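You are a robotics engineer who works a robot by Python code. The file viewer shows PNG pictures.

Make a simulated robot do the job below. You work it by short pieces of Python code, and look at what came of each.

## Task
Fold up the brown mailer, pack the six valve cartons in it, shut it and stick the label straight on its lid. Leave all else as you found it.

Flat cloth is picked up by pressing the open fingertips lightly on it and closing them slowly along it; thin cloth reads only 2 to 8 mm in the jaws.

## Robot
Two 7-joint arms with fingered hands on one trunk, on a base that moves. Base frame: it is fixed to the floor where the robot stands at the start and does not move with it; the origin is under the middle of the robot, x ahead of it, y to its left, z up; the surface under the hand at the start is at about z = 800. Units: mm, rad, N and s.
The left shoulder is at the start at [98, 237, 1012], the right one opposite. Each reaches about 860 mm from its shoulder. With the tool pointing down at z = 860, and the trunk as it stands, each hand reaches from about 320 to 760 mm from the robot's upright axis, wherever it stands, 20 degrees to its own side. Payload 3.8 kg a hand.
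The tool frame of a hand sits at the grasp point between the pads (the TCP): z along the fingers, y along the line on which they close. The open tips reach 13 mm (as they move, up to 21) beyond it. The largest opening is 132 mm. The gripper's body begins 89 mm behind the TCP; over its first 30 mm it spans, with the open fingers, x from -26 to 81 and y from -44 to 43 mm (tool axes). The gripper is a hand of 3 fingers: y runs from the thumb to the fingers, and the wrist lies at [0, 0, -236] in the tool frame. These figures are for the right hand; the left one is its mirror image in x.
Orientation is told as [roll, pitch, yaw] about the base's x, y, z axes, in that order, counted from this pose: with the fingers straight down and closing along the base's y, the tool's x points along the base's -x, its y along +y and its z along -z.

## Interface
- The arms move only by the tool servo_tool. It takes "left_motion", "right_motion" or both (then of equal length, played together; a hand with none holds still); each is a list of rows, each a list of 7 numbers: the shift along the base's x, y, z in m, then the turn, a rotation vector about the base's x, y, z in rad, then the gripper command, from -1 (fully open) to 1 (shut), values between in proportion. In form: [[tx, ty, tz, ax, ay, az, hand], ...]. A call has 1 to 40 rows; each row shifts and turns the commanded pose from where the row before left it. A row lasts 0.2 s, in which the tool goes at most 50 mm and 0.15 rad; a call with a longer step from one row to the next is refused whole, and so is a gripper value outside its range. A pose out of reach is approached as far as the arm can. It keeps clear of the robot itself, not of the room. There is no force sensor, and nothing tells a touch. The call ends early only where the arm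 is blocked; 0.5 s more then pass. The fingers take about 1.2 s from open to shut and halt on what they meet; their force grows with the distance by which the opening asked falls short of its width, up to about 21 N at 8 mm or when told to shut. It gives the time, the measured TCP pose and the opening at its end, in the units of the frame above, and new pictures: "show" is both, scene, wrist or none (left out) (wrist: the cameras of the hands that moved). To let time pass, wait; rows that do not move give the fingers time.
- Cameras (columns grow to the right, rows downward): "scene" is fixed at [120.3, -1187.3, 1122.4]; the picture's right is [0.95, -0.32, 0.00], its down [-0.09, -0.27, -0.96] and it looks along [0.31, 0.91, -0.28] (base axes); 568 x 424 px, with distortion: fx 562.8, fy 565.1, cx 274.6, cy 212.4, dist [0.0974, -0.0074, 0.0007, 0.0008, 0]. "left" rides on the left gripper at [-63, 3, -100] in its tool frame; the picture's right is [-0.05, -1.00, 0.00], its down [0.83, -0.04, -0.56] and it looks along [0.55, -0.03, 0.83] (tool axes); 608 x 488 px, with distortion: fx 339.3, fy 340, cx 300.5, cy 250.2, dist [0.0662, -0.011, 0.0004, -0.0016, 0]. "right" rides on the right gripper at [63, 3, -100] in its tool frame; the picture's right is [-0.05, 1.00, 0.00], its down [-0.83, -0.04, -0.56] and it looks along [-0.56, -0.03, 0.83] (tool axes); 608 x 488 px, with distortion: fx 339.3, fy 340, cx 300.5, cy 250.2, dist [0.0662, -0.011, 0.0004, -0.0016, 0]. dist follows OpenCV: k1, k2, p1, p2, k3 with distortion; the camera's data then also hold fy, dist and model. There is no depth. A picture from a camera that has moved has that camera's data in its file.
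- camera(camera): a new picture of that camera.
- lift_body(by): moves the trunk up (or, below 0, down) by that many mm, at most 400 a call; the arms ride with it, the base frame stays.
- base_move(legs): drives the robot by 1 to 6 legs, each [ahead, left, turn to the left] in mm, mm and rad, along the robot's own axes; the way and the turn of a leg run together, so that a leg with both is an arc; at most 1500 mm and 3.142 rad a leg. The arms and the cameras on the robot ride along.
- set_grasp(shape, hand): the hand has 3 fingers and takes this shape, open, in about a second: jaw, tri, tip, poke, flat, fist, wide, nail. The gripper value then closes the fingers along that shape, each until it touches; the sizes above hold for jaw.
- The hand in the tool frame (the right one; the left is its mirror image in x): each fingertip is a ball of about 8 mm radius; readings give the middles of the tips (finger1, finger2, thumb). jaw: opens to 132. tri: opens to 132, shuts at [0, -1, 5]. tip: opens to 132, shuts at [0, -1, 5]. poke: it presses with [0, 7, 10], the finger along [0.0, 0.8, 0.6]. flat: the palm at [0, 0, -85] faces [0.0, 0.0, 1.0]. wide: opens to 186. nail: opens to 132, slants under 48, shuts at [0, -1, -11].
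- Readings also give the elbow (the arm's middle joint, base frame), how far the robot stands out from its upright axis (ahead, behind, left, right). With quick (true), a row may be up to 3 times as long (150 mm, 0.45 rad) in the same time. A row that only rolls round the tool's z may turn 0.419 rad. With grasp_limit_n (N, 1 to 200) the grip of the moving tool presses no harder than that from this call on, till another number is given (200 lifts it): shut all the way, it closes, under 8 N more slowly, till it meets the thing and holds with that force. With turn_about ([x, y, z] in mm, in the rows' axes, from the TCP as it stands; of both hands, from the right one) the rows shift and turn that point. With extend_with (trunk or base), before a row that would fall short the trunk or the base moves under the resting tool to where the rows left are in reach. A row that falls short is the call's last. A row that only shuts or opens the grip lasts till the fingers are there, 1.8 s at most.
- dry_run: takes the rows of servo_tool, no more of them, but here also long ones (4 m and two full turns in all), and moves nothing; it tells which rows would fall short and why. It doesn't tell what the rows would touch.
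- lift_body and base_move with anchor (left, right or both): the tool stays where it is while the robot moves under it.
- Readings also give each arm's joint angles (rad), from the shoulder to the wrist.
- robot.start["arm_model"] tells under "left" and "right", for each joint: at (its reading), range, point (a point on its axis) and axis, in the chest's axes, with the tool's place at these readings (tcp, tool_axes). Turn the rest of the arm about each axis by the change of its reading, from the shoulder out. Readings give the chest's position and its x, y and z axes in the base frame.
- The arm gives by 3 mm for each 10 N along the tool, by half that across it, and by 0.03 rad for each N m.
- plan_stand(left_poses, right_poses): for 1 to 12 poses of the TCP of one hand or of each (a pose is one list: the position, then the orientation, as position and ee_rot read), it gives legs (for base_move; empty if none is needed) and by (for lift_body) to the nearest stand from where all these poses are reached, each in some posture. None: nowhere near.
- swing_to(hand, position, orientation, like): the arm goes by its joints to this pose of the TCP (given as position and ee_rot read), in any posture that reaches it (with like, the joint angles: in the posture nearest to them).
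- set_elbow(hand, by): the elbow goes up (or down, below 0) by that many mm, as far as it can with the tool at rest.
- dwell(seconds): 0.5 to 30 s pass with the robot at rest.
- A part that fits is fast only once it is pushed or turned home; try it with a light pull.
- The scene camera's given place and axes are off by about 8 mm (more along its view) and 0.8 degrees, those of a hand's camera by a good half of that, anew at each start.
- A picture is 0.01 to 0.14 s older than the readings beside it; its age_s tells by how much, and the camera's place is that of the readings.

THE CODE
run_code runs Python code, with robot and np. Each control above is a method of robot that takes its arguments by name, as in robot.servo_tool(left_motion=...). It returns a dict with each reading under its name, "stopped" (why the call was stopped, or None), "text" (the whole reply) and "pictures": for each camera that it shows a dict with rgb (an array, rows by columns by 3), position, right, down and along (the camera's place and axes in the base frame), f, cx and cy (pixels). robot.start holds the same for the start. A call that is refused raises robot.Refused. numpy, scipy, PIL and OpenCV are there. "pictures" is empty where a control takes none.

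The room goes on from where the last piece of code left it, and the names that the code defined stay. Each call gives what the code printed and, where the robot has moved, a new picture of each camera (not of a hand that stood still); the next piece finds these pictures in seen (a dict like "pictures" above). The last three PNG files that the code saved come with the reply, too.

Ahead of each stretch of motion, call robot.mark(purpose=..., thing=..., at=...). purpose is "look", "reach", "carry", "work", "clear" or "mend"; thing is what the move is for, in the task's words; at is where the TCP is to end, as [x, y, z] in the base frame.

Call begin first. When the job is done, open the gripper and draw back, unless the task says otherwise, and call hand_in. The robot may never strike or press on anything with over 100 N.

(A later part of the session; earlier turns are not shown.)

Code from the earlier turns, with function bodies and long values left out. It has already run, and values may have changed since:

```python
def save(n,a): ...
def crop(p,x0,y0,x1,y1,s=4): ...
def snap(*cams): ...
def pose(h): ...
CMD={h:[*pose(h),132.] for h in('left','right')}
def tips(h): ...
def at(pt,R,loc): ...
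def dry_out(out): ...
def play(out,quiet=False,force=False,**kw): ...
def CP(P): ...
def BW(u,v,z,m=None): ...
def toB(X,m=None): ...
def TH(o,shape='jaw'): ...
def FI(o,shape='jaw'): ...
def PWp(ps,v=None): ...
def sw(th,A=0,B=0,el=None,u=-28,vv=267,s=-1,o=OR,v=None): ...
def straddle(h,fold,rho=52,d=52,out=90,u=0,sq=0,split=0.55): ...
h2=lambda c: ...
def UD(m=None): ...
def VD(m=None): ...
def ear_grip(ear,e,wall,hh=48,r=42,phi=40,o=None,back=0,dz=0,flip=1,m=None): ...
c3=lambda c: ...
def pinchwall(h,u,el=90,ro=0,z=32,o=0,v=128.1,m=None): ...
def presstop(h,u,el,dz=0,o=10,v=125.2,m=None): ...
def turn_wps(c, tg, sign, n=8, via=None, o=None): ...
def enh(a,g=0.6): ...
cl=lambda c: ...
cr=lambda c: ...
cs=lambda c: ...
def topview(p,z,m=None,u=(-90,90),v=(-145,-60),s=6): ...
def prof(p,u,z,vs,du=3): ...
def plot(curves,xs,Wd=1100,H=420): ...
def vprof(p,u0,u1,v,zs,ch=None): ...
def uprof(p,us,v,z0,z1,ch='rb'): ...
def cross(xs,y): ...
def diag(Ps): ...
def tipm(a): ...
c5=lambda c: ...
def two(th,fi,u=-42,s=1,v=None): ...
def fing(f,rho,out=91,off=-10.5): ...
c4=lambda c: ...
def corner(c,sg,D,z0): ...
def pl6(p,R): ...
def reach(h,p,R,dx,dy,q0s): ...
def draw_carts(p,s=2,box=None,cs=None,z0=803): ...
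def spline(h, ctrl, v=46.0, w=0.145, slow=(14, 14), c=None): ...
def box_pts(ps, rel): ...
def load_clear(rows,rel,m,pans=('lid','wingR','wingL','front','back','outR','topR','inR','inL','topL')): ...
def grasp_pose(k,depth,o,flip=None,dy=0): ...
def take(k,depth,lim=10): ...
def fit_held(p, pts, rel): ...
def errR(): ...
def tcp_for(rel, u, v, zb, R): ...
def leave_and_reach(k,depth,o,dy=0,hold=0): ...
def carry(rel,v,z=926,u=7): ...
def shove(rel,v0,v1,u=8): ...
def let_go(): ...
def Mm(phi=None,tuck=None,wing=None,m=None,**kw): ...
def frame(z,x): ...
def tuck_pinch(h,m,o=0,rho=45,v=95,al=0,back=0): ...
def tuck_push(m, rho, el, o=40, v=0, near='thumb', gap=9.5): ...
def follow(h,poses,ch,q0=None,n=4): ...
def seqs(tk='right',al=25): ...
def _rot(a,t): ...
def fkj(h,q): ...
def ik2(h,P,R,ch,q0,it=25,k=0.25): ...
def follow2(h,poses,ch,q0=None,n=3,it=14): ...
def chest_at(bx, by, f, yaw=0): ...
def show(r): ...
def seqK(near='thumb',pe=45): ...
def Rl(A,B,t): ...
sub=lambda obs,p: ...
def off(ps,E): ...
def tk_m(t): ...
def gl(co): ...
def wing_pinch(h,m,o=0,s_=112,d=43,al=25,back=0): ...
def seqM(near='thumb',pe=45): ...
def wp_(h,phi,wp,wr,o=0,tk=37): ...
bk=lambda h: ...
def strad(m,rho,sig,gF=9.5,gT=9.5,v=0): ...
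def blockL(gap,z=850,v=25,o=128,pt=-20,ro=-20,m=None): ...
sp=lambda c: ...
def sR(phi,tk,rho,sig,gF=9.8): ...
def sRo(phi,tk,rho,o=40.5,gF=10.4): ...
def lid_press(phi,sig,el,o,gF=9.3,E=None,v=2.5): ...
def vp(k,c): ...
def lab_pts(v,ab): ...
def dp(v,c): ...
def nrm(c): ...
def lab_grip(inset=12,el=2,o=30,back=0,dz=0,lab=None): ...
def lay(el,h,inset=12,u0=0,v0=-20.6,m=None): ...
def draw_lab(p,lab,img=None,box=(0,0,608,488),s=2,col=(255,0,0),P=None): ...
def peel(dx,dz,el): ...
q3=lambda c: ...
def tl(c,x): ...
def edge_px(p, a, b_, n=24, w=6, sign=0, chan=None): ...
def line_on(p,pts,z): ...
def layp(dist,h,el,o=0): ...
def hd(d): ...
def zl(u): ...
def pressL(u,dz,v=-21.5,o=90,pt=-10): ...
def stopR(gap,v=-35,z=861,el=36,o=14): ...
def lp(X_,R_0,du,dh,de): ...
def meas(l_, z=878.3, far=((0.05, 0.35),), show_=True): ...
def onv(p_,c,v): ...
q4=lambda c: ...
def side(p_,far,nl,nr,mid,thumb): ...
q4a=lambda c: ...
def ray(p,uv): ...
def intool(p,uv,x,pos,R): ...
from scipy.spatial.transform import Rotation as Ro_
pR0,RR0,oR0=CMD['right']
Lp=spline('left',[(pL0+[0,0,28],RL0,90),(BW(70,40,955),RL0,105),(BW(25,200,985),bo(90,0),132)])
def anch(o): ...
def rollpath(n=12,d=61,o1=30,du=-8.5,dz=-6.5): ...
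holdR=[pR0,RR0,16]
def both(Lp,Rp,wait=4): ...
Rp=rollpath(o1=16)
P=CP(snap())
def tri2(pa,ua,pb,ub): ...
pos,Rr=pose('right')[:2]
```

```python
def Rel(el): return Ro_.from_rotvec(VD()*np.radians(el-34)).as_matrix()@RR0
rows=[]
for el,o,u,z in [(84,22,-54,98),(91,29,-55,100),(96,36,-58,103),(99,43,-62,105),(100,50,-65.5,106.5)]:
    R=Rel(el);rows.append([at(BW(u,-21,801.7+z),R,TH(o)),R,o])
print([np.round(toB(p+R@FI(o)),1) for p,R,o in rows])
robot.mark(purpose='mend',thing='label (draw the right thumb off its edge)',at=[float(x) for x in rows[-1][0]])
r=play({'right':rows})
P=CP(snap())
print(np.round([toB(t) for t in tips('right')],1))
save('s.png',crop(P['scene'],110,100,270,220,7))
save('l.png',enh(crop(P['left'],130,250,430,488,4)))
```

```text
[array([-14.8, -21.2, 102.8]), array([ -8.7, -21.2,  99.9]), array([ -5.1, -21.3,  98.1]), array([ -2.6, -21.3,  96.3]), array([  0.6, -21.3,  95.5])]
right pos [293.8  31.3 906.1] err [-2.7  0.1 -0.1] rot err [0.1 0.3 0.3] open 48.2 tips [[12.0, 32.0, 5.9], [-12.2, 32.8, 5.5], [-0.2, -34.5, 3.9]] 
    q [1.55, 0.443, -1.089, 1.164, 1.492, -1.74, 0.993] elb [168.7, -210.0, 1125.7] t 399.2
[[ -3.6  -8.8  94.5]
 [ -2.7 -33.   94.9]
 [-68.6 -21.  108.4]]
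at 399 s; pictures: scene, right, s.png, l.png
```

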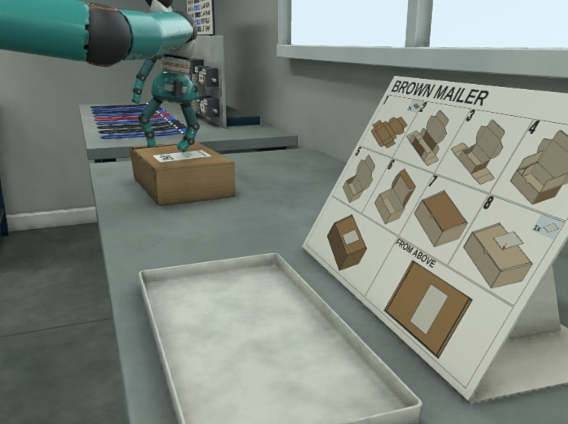

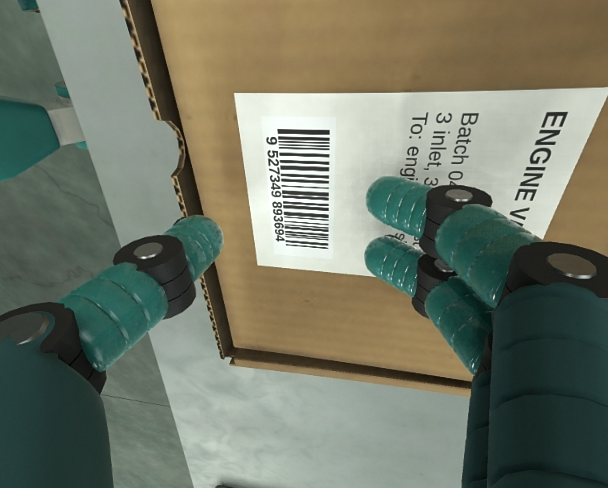

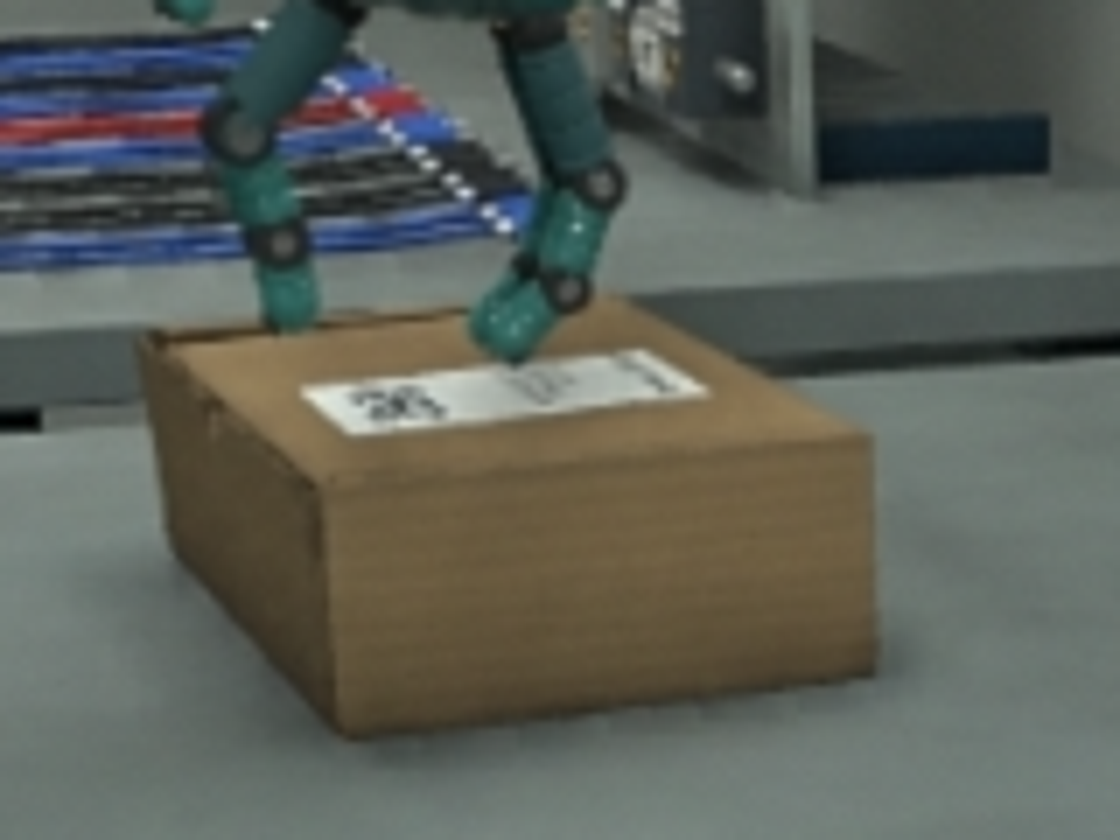

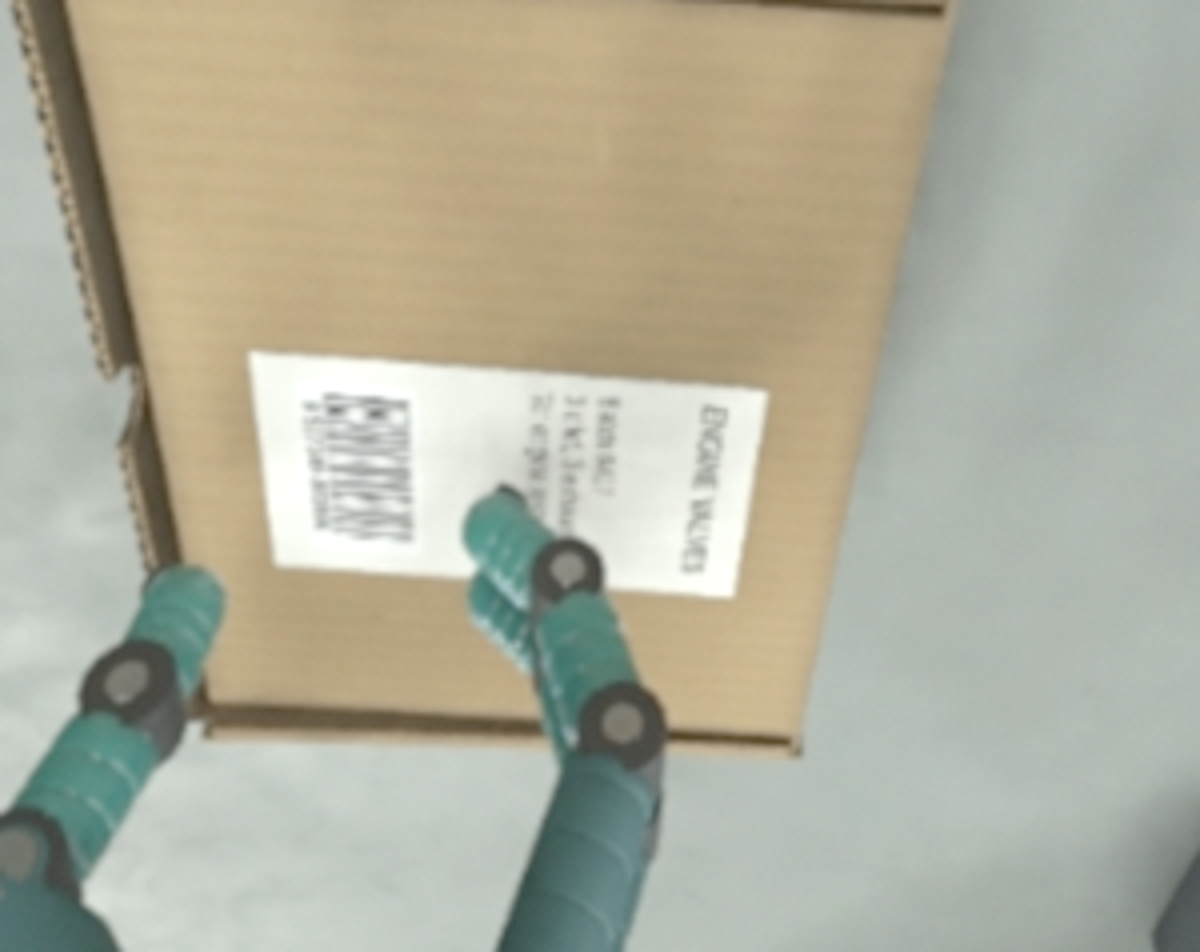

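```python
from scipy.ndimage import map_coordinates,gaussian_filter1d
def edge_fit(p,a,b,z,n=40,w=5,ch=2):
    img=p['rgb'][:,:,ch].astype(float);a=np.array(a,float);b=np.array(b,float);d=(b-a)/np.linalg.norm(b-a);nn=np.array([-d[1],d[0]])
    pts=[]
    for t in np.linspace(0,1,n):
        c=a+(b-a)*t;s=np.arange(-w,w+.01,.25)
        v=map_coordinates(img,[c[1]+s*nn[1],c[0]+s*nn[0]],order=3)
        g=np.abs(gaussian_filter1d(v,3,order=1));i=g.argmax()
        q=c+s[i]*nn;o,vv=ray(p,q);zz=z
        X=o+vv*(zz-o[2])/vv[2]
        for _ in range(2):
            zz=877+toB(X)[0]/85. if z==877 else z
            X=o+vv*(zz-o[2])/vv[2]
        pts.append(toB(X)[:2])
    pts=np.array(pts);c=pts.mean(0);dd=np.linalg.svd(pts-c)[2][0]
    ang=(np.degrees(np.arctan2(dd[1],dd[0]))+45)%90-45
    return np.round(c,1),round(ang,2),round(float(np.std((pts-c)@[-dd[1],dd[0]])),2)
pl=P['left'];f=lambda x,y:(130+x/4-.4,250+y/4-.4)
print('label left ',edge_fit(pl,f(270,353),f(750,389),877))
print('label right',edge_fit(pl,f(285,565),f(440,576),877),edge_fit(pl,f(635,590),f(725,596),877))
print('label near ',edge_fit(pl,f(251,365),f(273,550),877))
print('label far  ',edge_fit(pl,f(767,402),f(736,585),877))
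print('lid back   ',edge_fit(pl,f(945,50),f(808,720),878,ch=2))
pr=P['right']
print('R label left',edge_fit(pr,(242,92.6),(595,87.5),877))
print('R label near',edge_fit(pr,(235,100),(256,258),877))
save('l.png',crop(pl,100,160,400,460,4))
```

```text
label left  (array([-1. , 18.9]), np.float64(-2.21), 0.17)
label right (array([-38.1, -56.2]), np.float64(-2.95), 0.16) (array([ 41.3, -59.9]), np.float64(-3.28), 0.13)
label near  (array([-58.8, -15. ]), np.float64(-1.15), 0.09)
label far   (array([ 55.5, -20. ]), np.float64(-1.12), 0.09)
lid back    (array([79.7, 13.2]), np.float64(-0.66), 0.28)
R label left (array([ 3.3, 17. ]), np.float64(-1.21), 0.04)
R label near (array([-57.6, -15.4]), np.float64(-1.08), 0.05)
at 399 s; pictures: l.png
```

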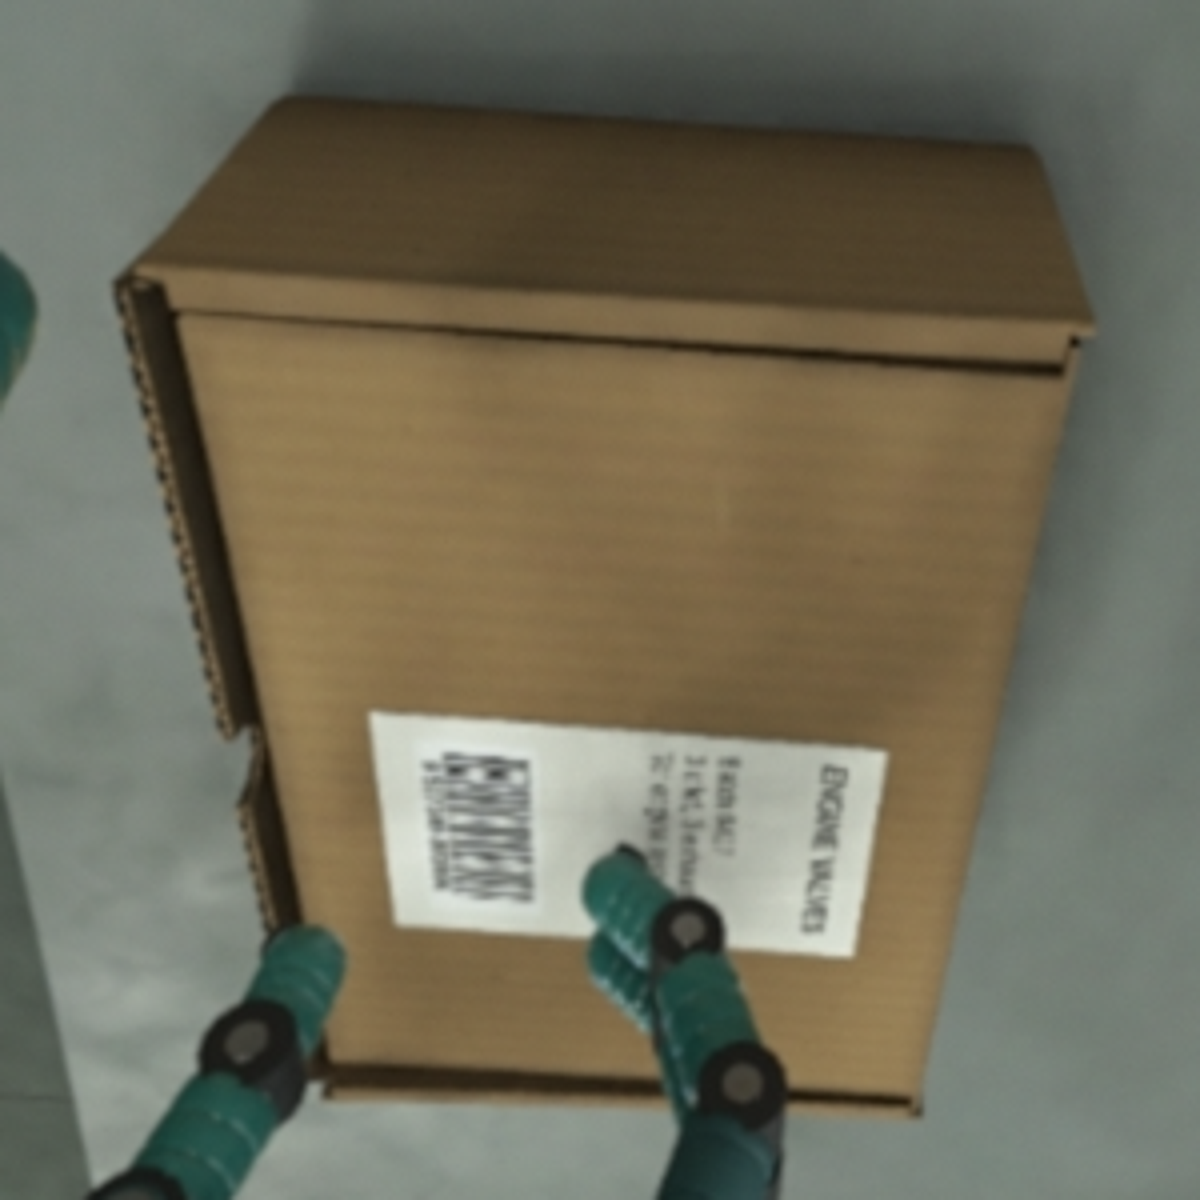

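```python
R100=Rel(100)
def pressR(u,z,o=50,v=-21.2): return [at(BW(u,v,801.7+z),R100,FI(o)),R100,o]
rows=[pressR(0.6,z) for z in (88,83,79.5,77.5,77.5)]
robot.mark(purpose='work',thing='label (press its middle onto the lid)',at=[float(x) for x in rows[-1][0]])
r=play({'right':rows})
P=CP(snap())
print(np.round([toB(t) for t in tips('right')],1))
save('s.png',crop(P['scene'],110,100,270,220,7))
save('l.png',crop(P['left'],100,160,400,460,4))
```

```text
right pos [296.9  32.1 895.2] err [0.4 0.8 5.3] rot err [ 0.3 -0.4  0.1] open 49.2 tips [[11.9, 30.9, 3.5], [-11.9, 32.2, 3.9], [-0.2, -34.5, 3.9]] 
    q [1.532, 0.435, -1.096, 1.159, 1.47, -1.716, 0.986] elb [169.3, -209.1, 1120.4] t 400.6
[[ -0.9  -8.4  86.6]
 [  0.3 -32.2  86. ]
 [-65.5 -20.4  97.1]]
at 401 s; pictures: scene, right, s.png, l.png
```

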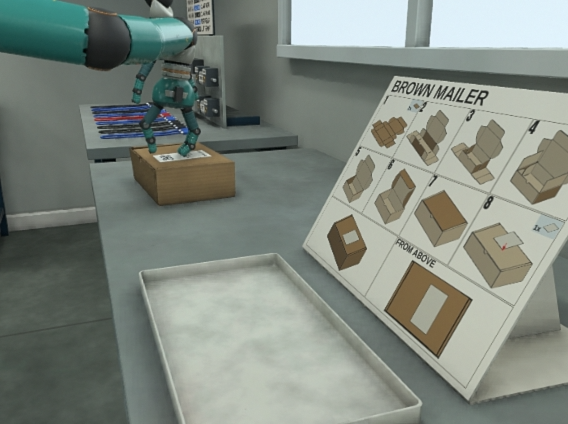

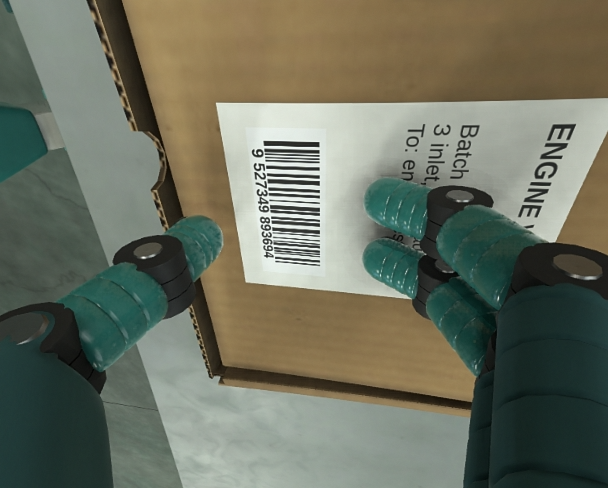

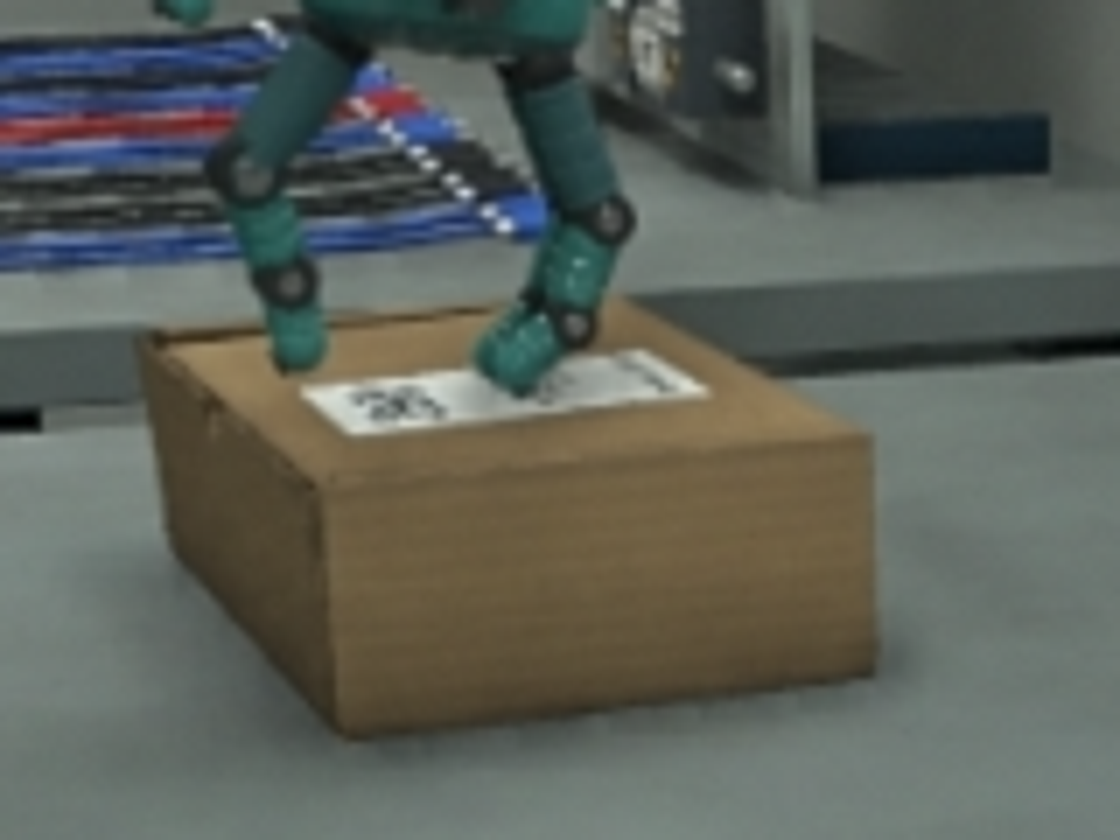

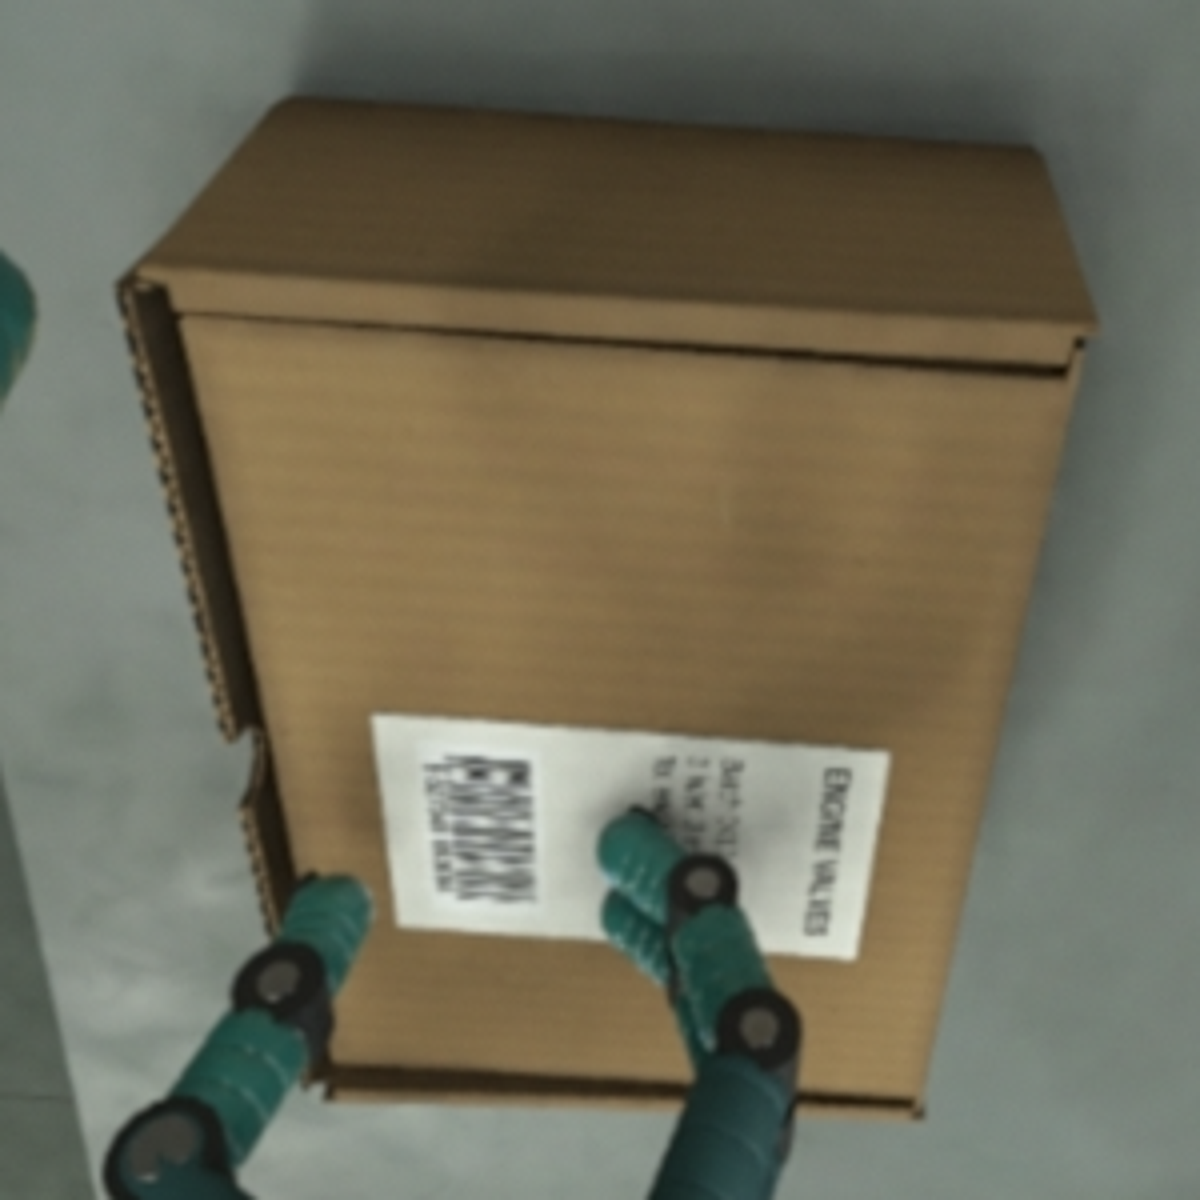

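```python
rows=[pressR(0.6,76),pressR(0.6,76),pressR(1,88),pressR(12,96),pressR(32,96),pressR(40,89),pressR(40,82),pressR(40,78),pressR(40,76.7),pressR(40,76.7),pressR(40,76.7)]
robot.mark(purpose='work',thing='label (press its far end onto the lid)',at=[float(x) for x in rows[-1][0]])
r=play({'right':rows})
print(np.round([toB(t) for t in tips('right')],1))
rows=[pressR(39.5,89),pressR(26,98),pressR(0,100),pressR(-27,97),pressR(-39,88),pressR(-39.5,81),pressR(-39.5,77),pressR(-39.5,75.3),pressR(-39.5,75.3),pressR(-39.5,75.3)]
robot.mark(purpose='work',thing='label (press its near end onto the lid)',at=[float(x) for x in rows[-1][0]])
r=play({'right':rows})
P=CP(snap())
print(np.round([toB(t) for t in tips('right')],1))
save('s.png',crop(P['scene'],110,100,270,220,7))
save('l.png',crop(P['left'],100,160,400,460,4))
```

```text
right pos [336.3  33.9 895.9] err [ 0.6 -1.   6.8] rot err [ 0.  -0.9 -0.1] open 48.7 tips [[11.8, 32.3, 5.0], [-12.8, 31.0, 4.3], [-0.2, -34.5, 3.9]] 
    q [1.6, 0.346, -1.121, 0.874, 1.466, -1.693, 0.817] elb [164.0, -175.1, 1131.6] t 403.3
[[ 39.7 -10.4  85.7]
 [ 38.4 -35.   86.9]
 [-26.1 -22.   97.5]]
right pos [257.3  29.1 893.7] err [0.8 1.4 6. ] rot err [ 0.2 -0.8 -0. ] open 49.8 tips [[11.8, 32.3, 5.0], [-12.2, 32.0, 5.2], [-0.2, -34.5, 3.9]] 
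    q [1.491, 0.503, -1.108, 1.384, 1.487, -1.712, 1.141] elb [165.1, -232.4, 1112.8] t 405.6
[[ -39.4   -8.    83.5]
 [ -39.8  -32.    83.5]
 [-105.2  -19.7   95.4]]
at 406 s; pictures: scene, right, s.png, l.png
```

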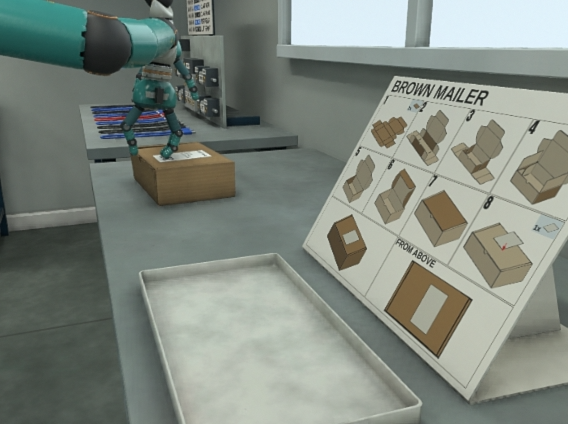

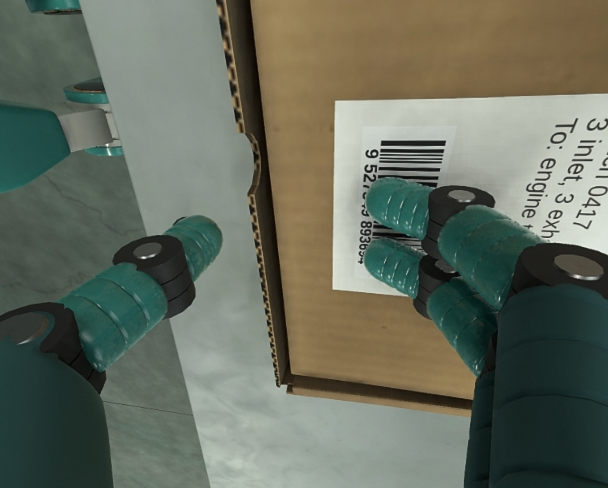

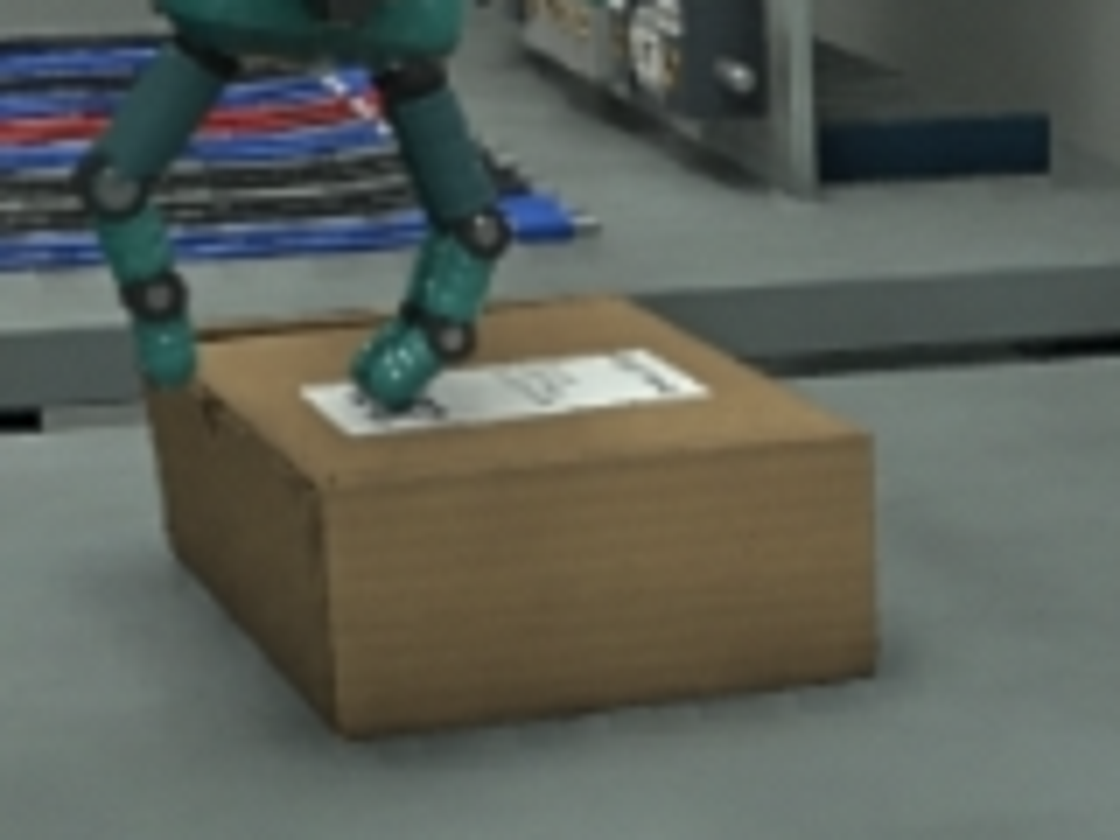

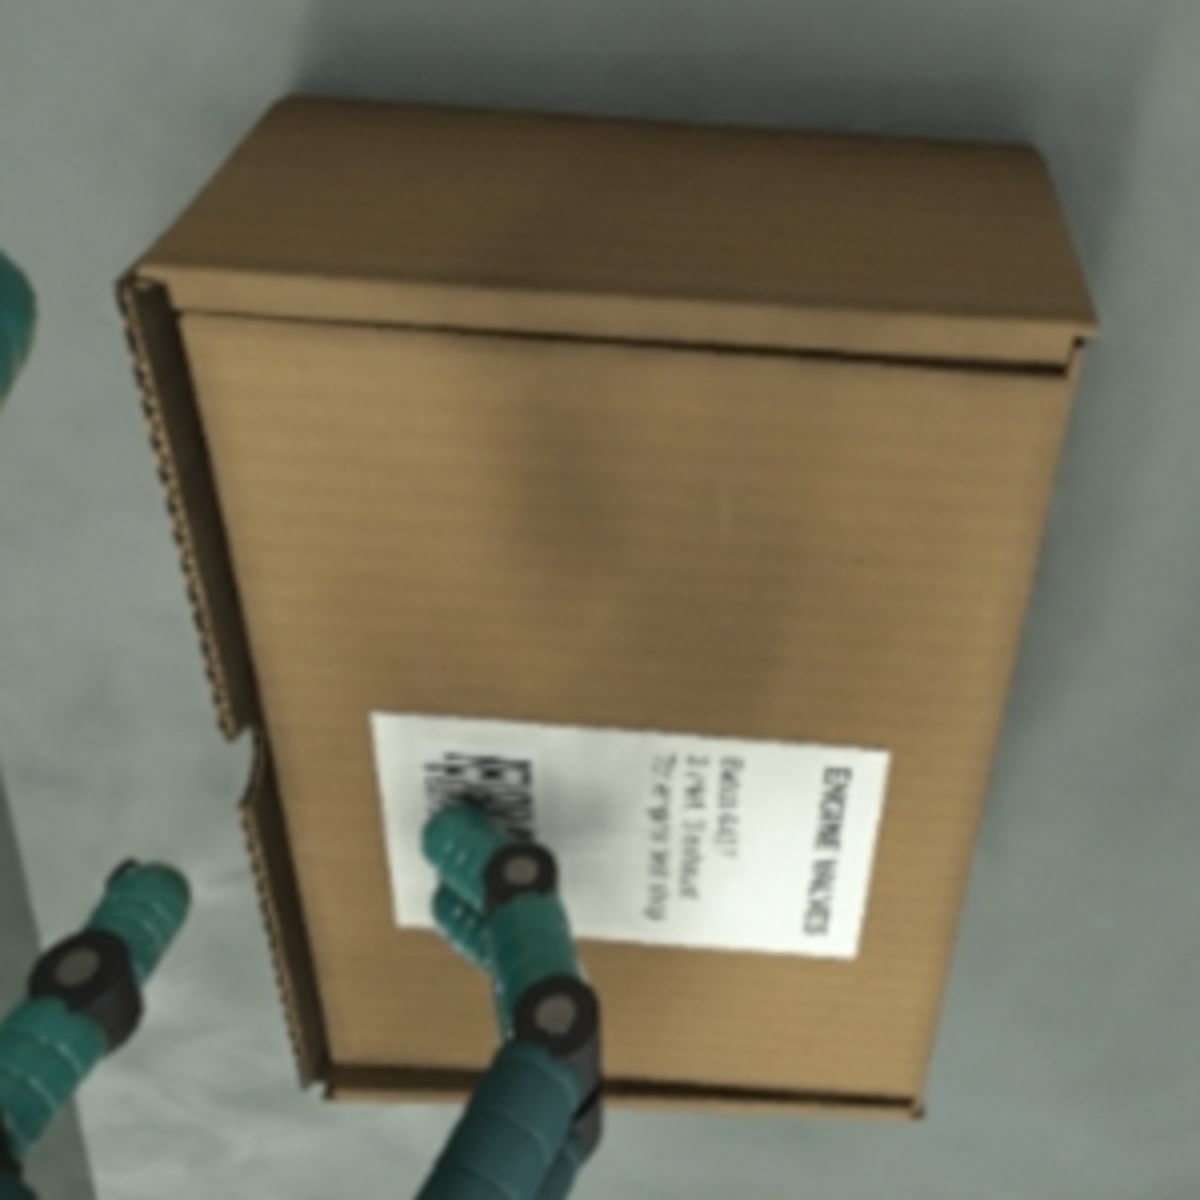

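```python
p0,R0_,o0=CMD['right']
Rc=spline('right',[(p0+[0,0,32],R0_,58),(BW(-75,-70,965),Rel(95),100),(BW(-70,-170,1000),Rel(90),132)])
print([np.round(toB(x[0])) for x in Rc],[round(x[2]) for x in Rc])
d=dry_out({'right':Rc});print(d)
if 'every row' in str(d) or d is None:
    robot.mark(purpose='clear',thing='shut mailer with its label',at=[float(x) for x in Rc[-1][0]])
    r=play({'right':Rc})
    robot.dwell(seconds=1.5)
P=CP(snap())
save('s.png',crop(P['scene'],110,100,270,220,7))
save('l.png',crop(P['left'],100,160,400,460,4))
```

```text
[array([-72., -23., 105.]), array([-72., -36., 132.]), array([-74., -66., 156.]), array([ -73., -101.,  174.]), array([ -72., -132.,  186.]), array([ -71., -155.,  195.]), array([ -70., -170.,  200.])] [56, 70, 92, 108, 119, 127, 132]
every row is in reach
right pos [ 268.9 -120.4  999.9] err [-2.5  0.2 -0.1] rot err [-0.2  0.2  0.1] open 127.4 tips [[12.0, 72.1, 6.2], [-11.5, 71.5, 5.8], [-0.5, -72.7, 5.3]] 
    q [1.51, 0.995, -0.983, 1.78, 1.595, -1.768, 1.086] elb [131.6, -376.6, 1182.4] t 407.5
Traceback (most recent call last):
  File "code240", line 9, in <module>
    P=CP(snap())
  File "code30", line 59, in CP
    def CP(P): return {k:C(v,k) for k,v in P.items()}
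                         ~^^^^^
  File "code13", line 3, in C
    def C(p,h): return corr(p,CC[h])
                       ~~~~^^^^^^^^^
  File "code12", line 4, in corr
    q=dict(p);R=Rc(p);q['position']=p['position']+R.T@c[:3];R2=Rot.from_rotvec(c[3:6]).as_matrix()@R
                ~~^^^
TypeError: 'list' object is not callable
at 409 s; pictures: scene, right
```

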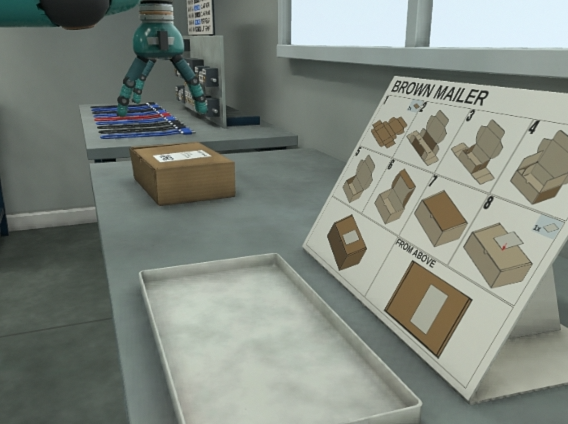

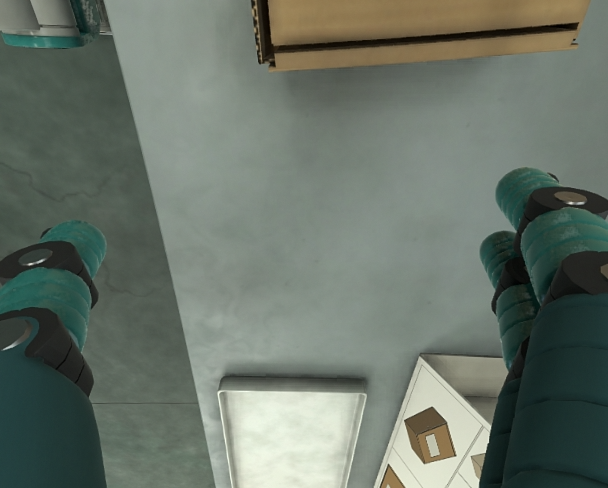

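```python
def Rc(p): return np.array([p['right'],p['down'],p['along']],float)
P=CP(snap());pl=P['left']
print('label left ',edge_fit(pl,f(270,353),f(750,389),877))
print('label near ',edge_fit(pl,f(251,365),f(273,550),877))
print('label far  ',edge_fit(pl,f(767,402),f(736,585),877))
print('lid back   ',edge_fit(pl,f(945,50),f(808,720),878))
a=robot.start['pictures']['scene']['rgb'];b=P['scene']['rgb']
save('cmp.png',np.hstack([a,b]))
save('s.png',crop(P['scene'],110,100,270,220,7))
save('l.png',crop(pl,100,160,500,488,3))
```

```text
label left  (array([-1.4, 18.8]), np.float64(-2.13), 0.19)
label near  (array([-59.1, -15.4]), np.float64(-1.03), 0.11)
label far   (array([ 55., -20.]), np.float64(-1.13), 0.11)
lid back    (array([79.4, 13.2]), np.float64(-0.72), 0.28)
at 409 s; pictures: cmp.png, s.png, l.png
```

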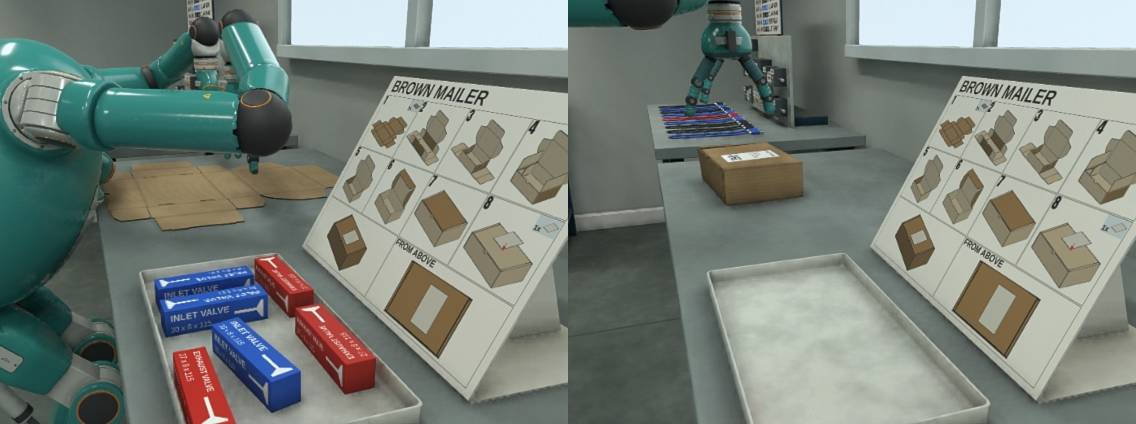

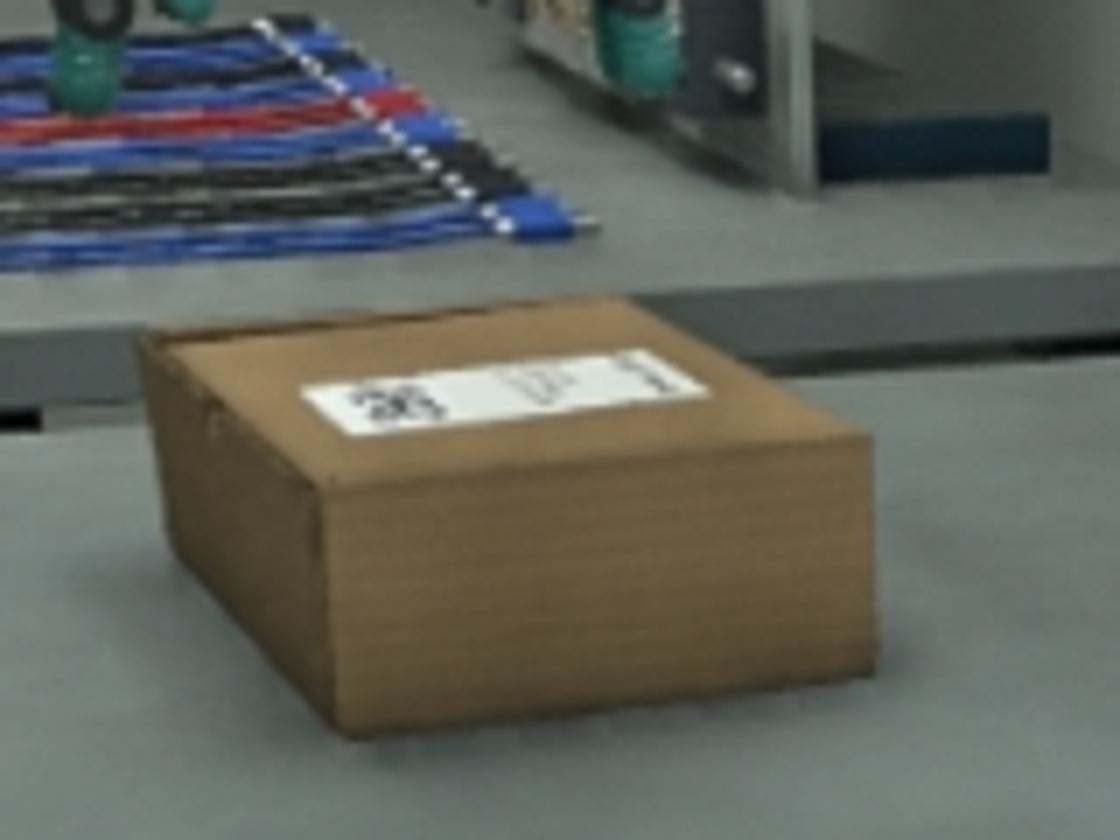

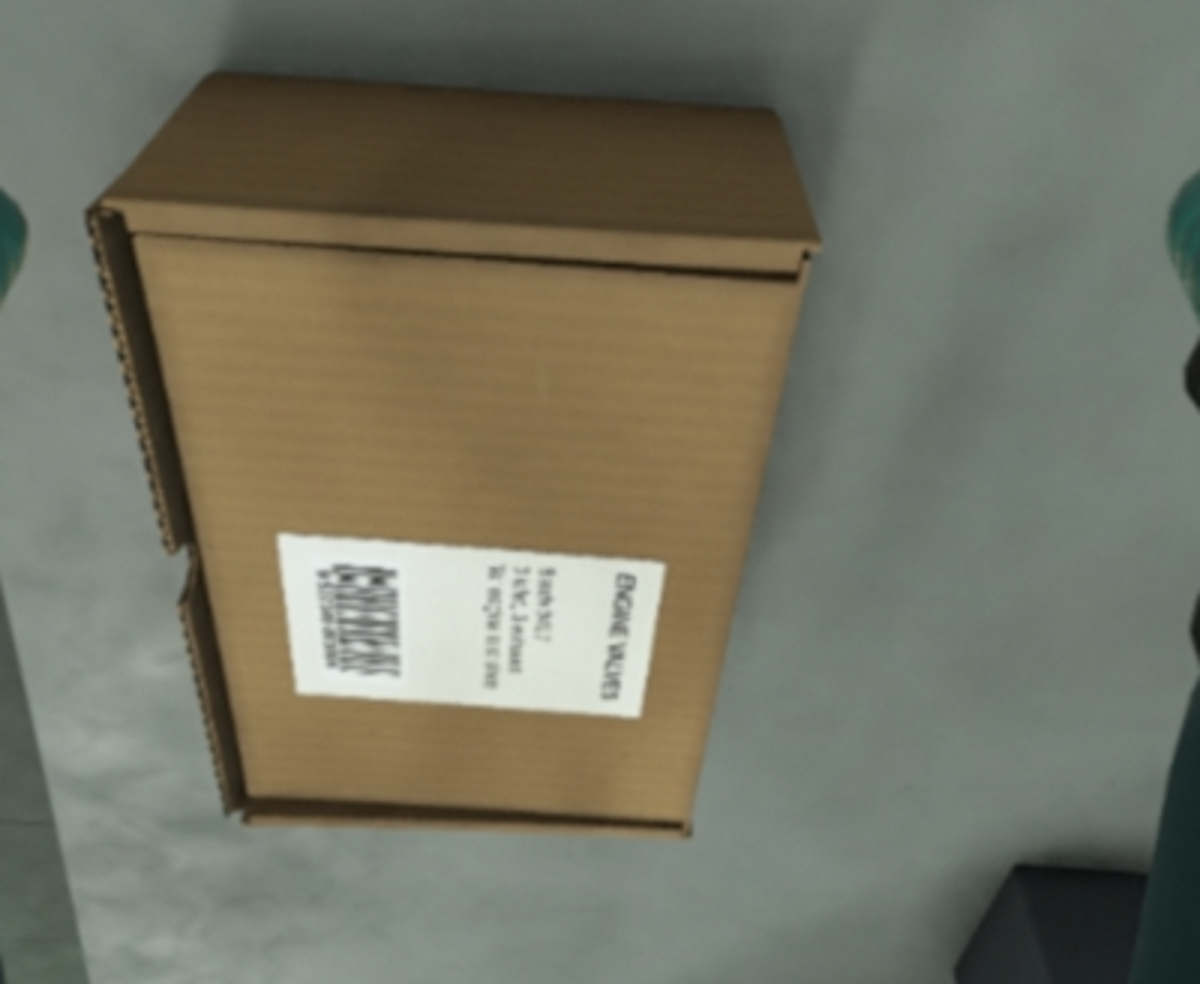

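Request:
hand_in()

```text
Handed in.
```

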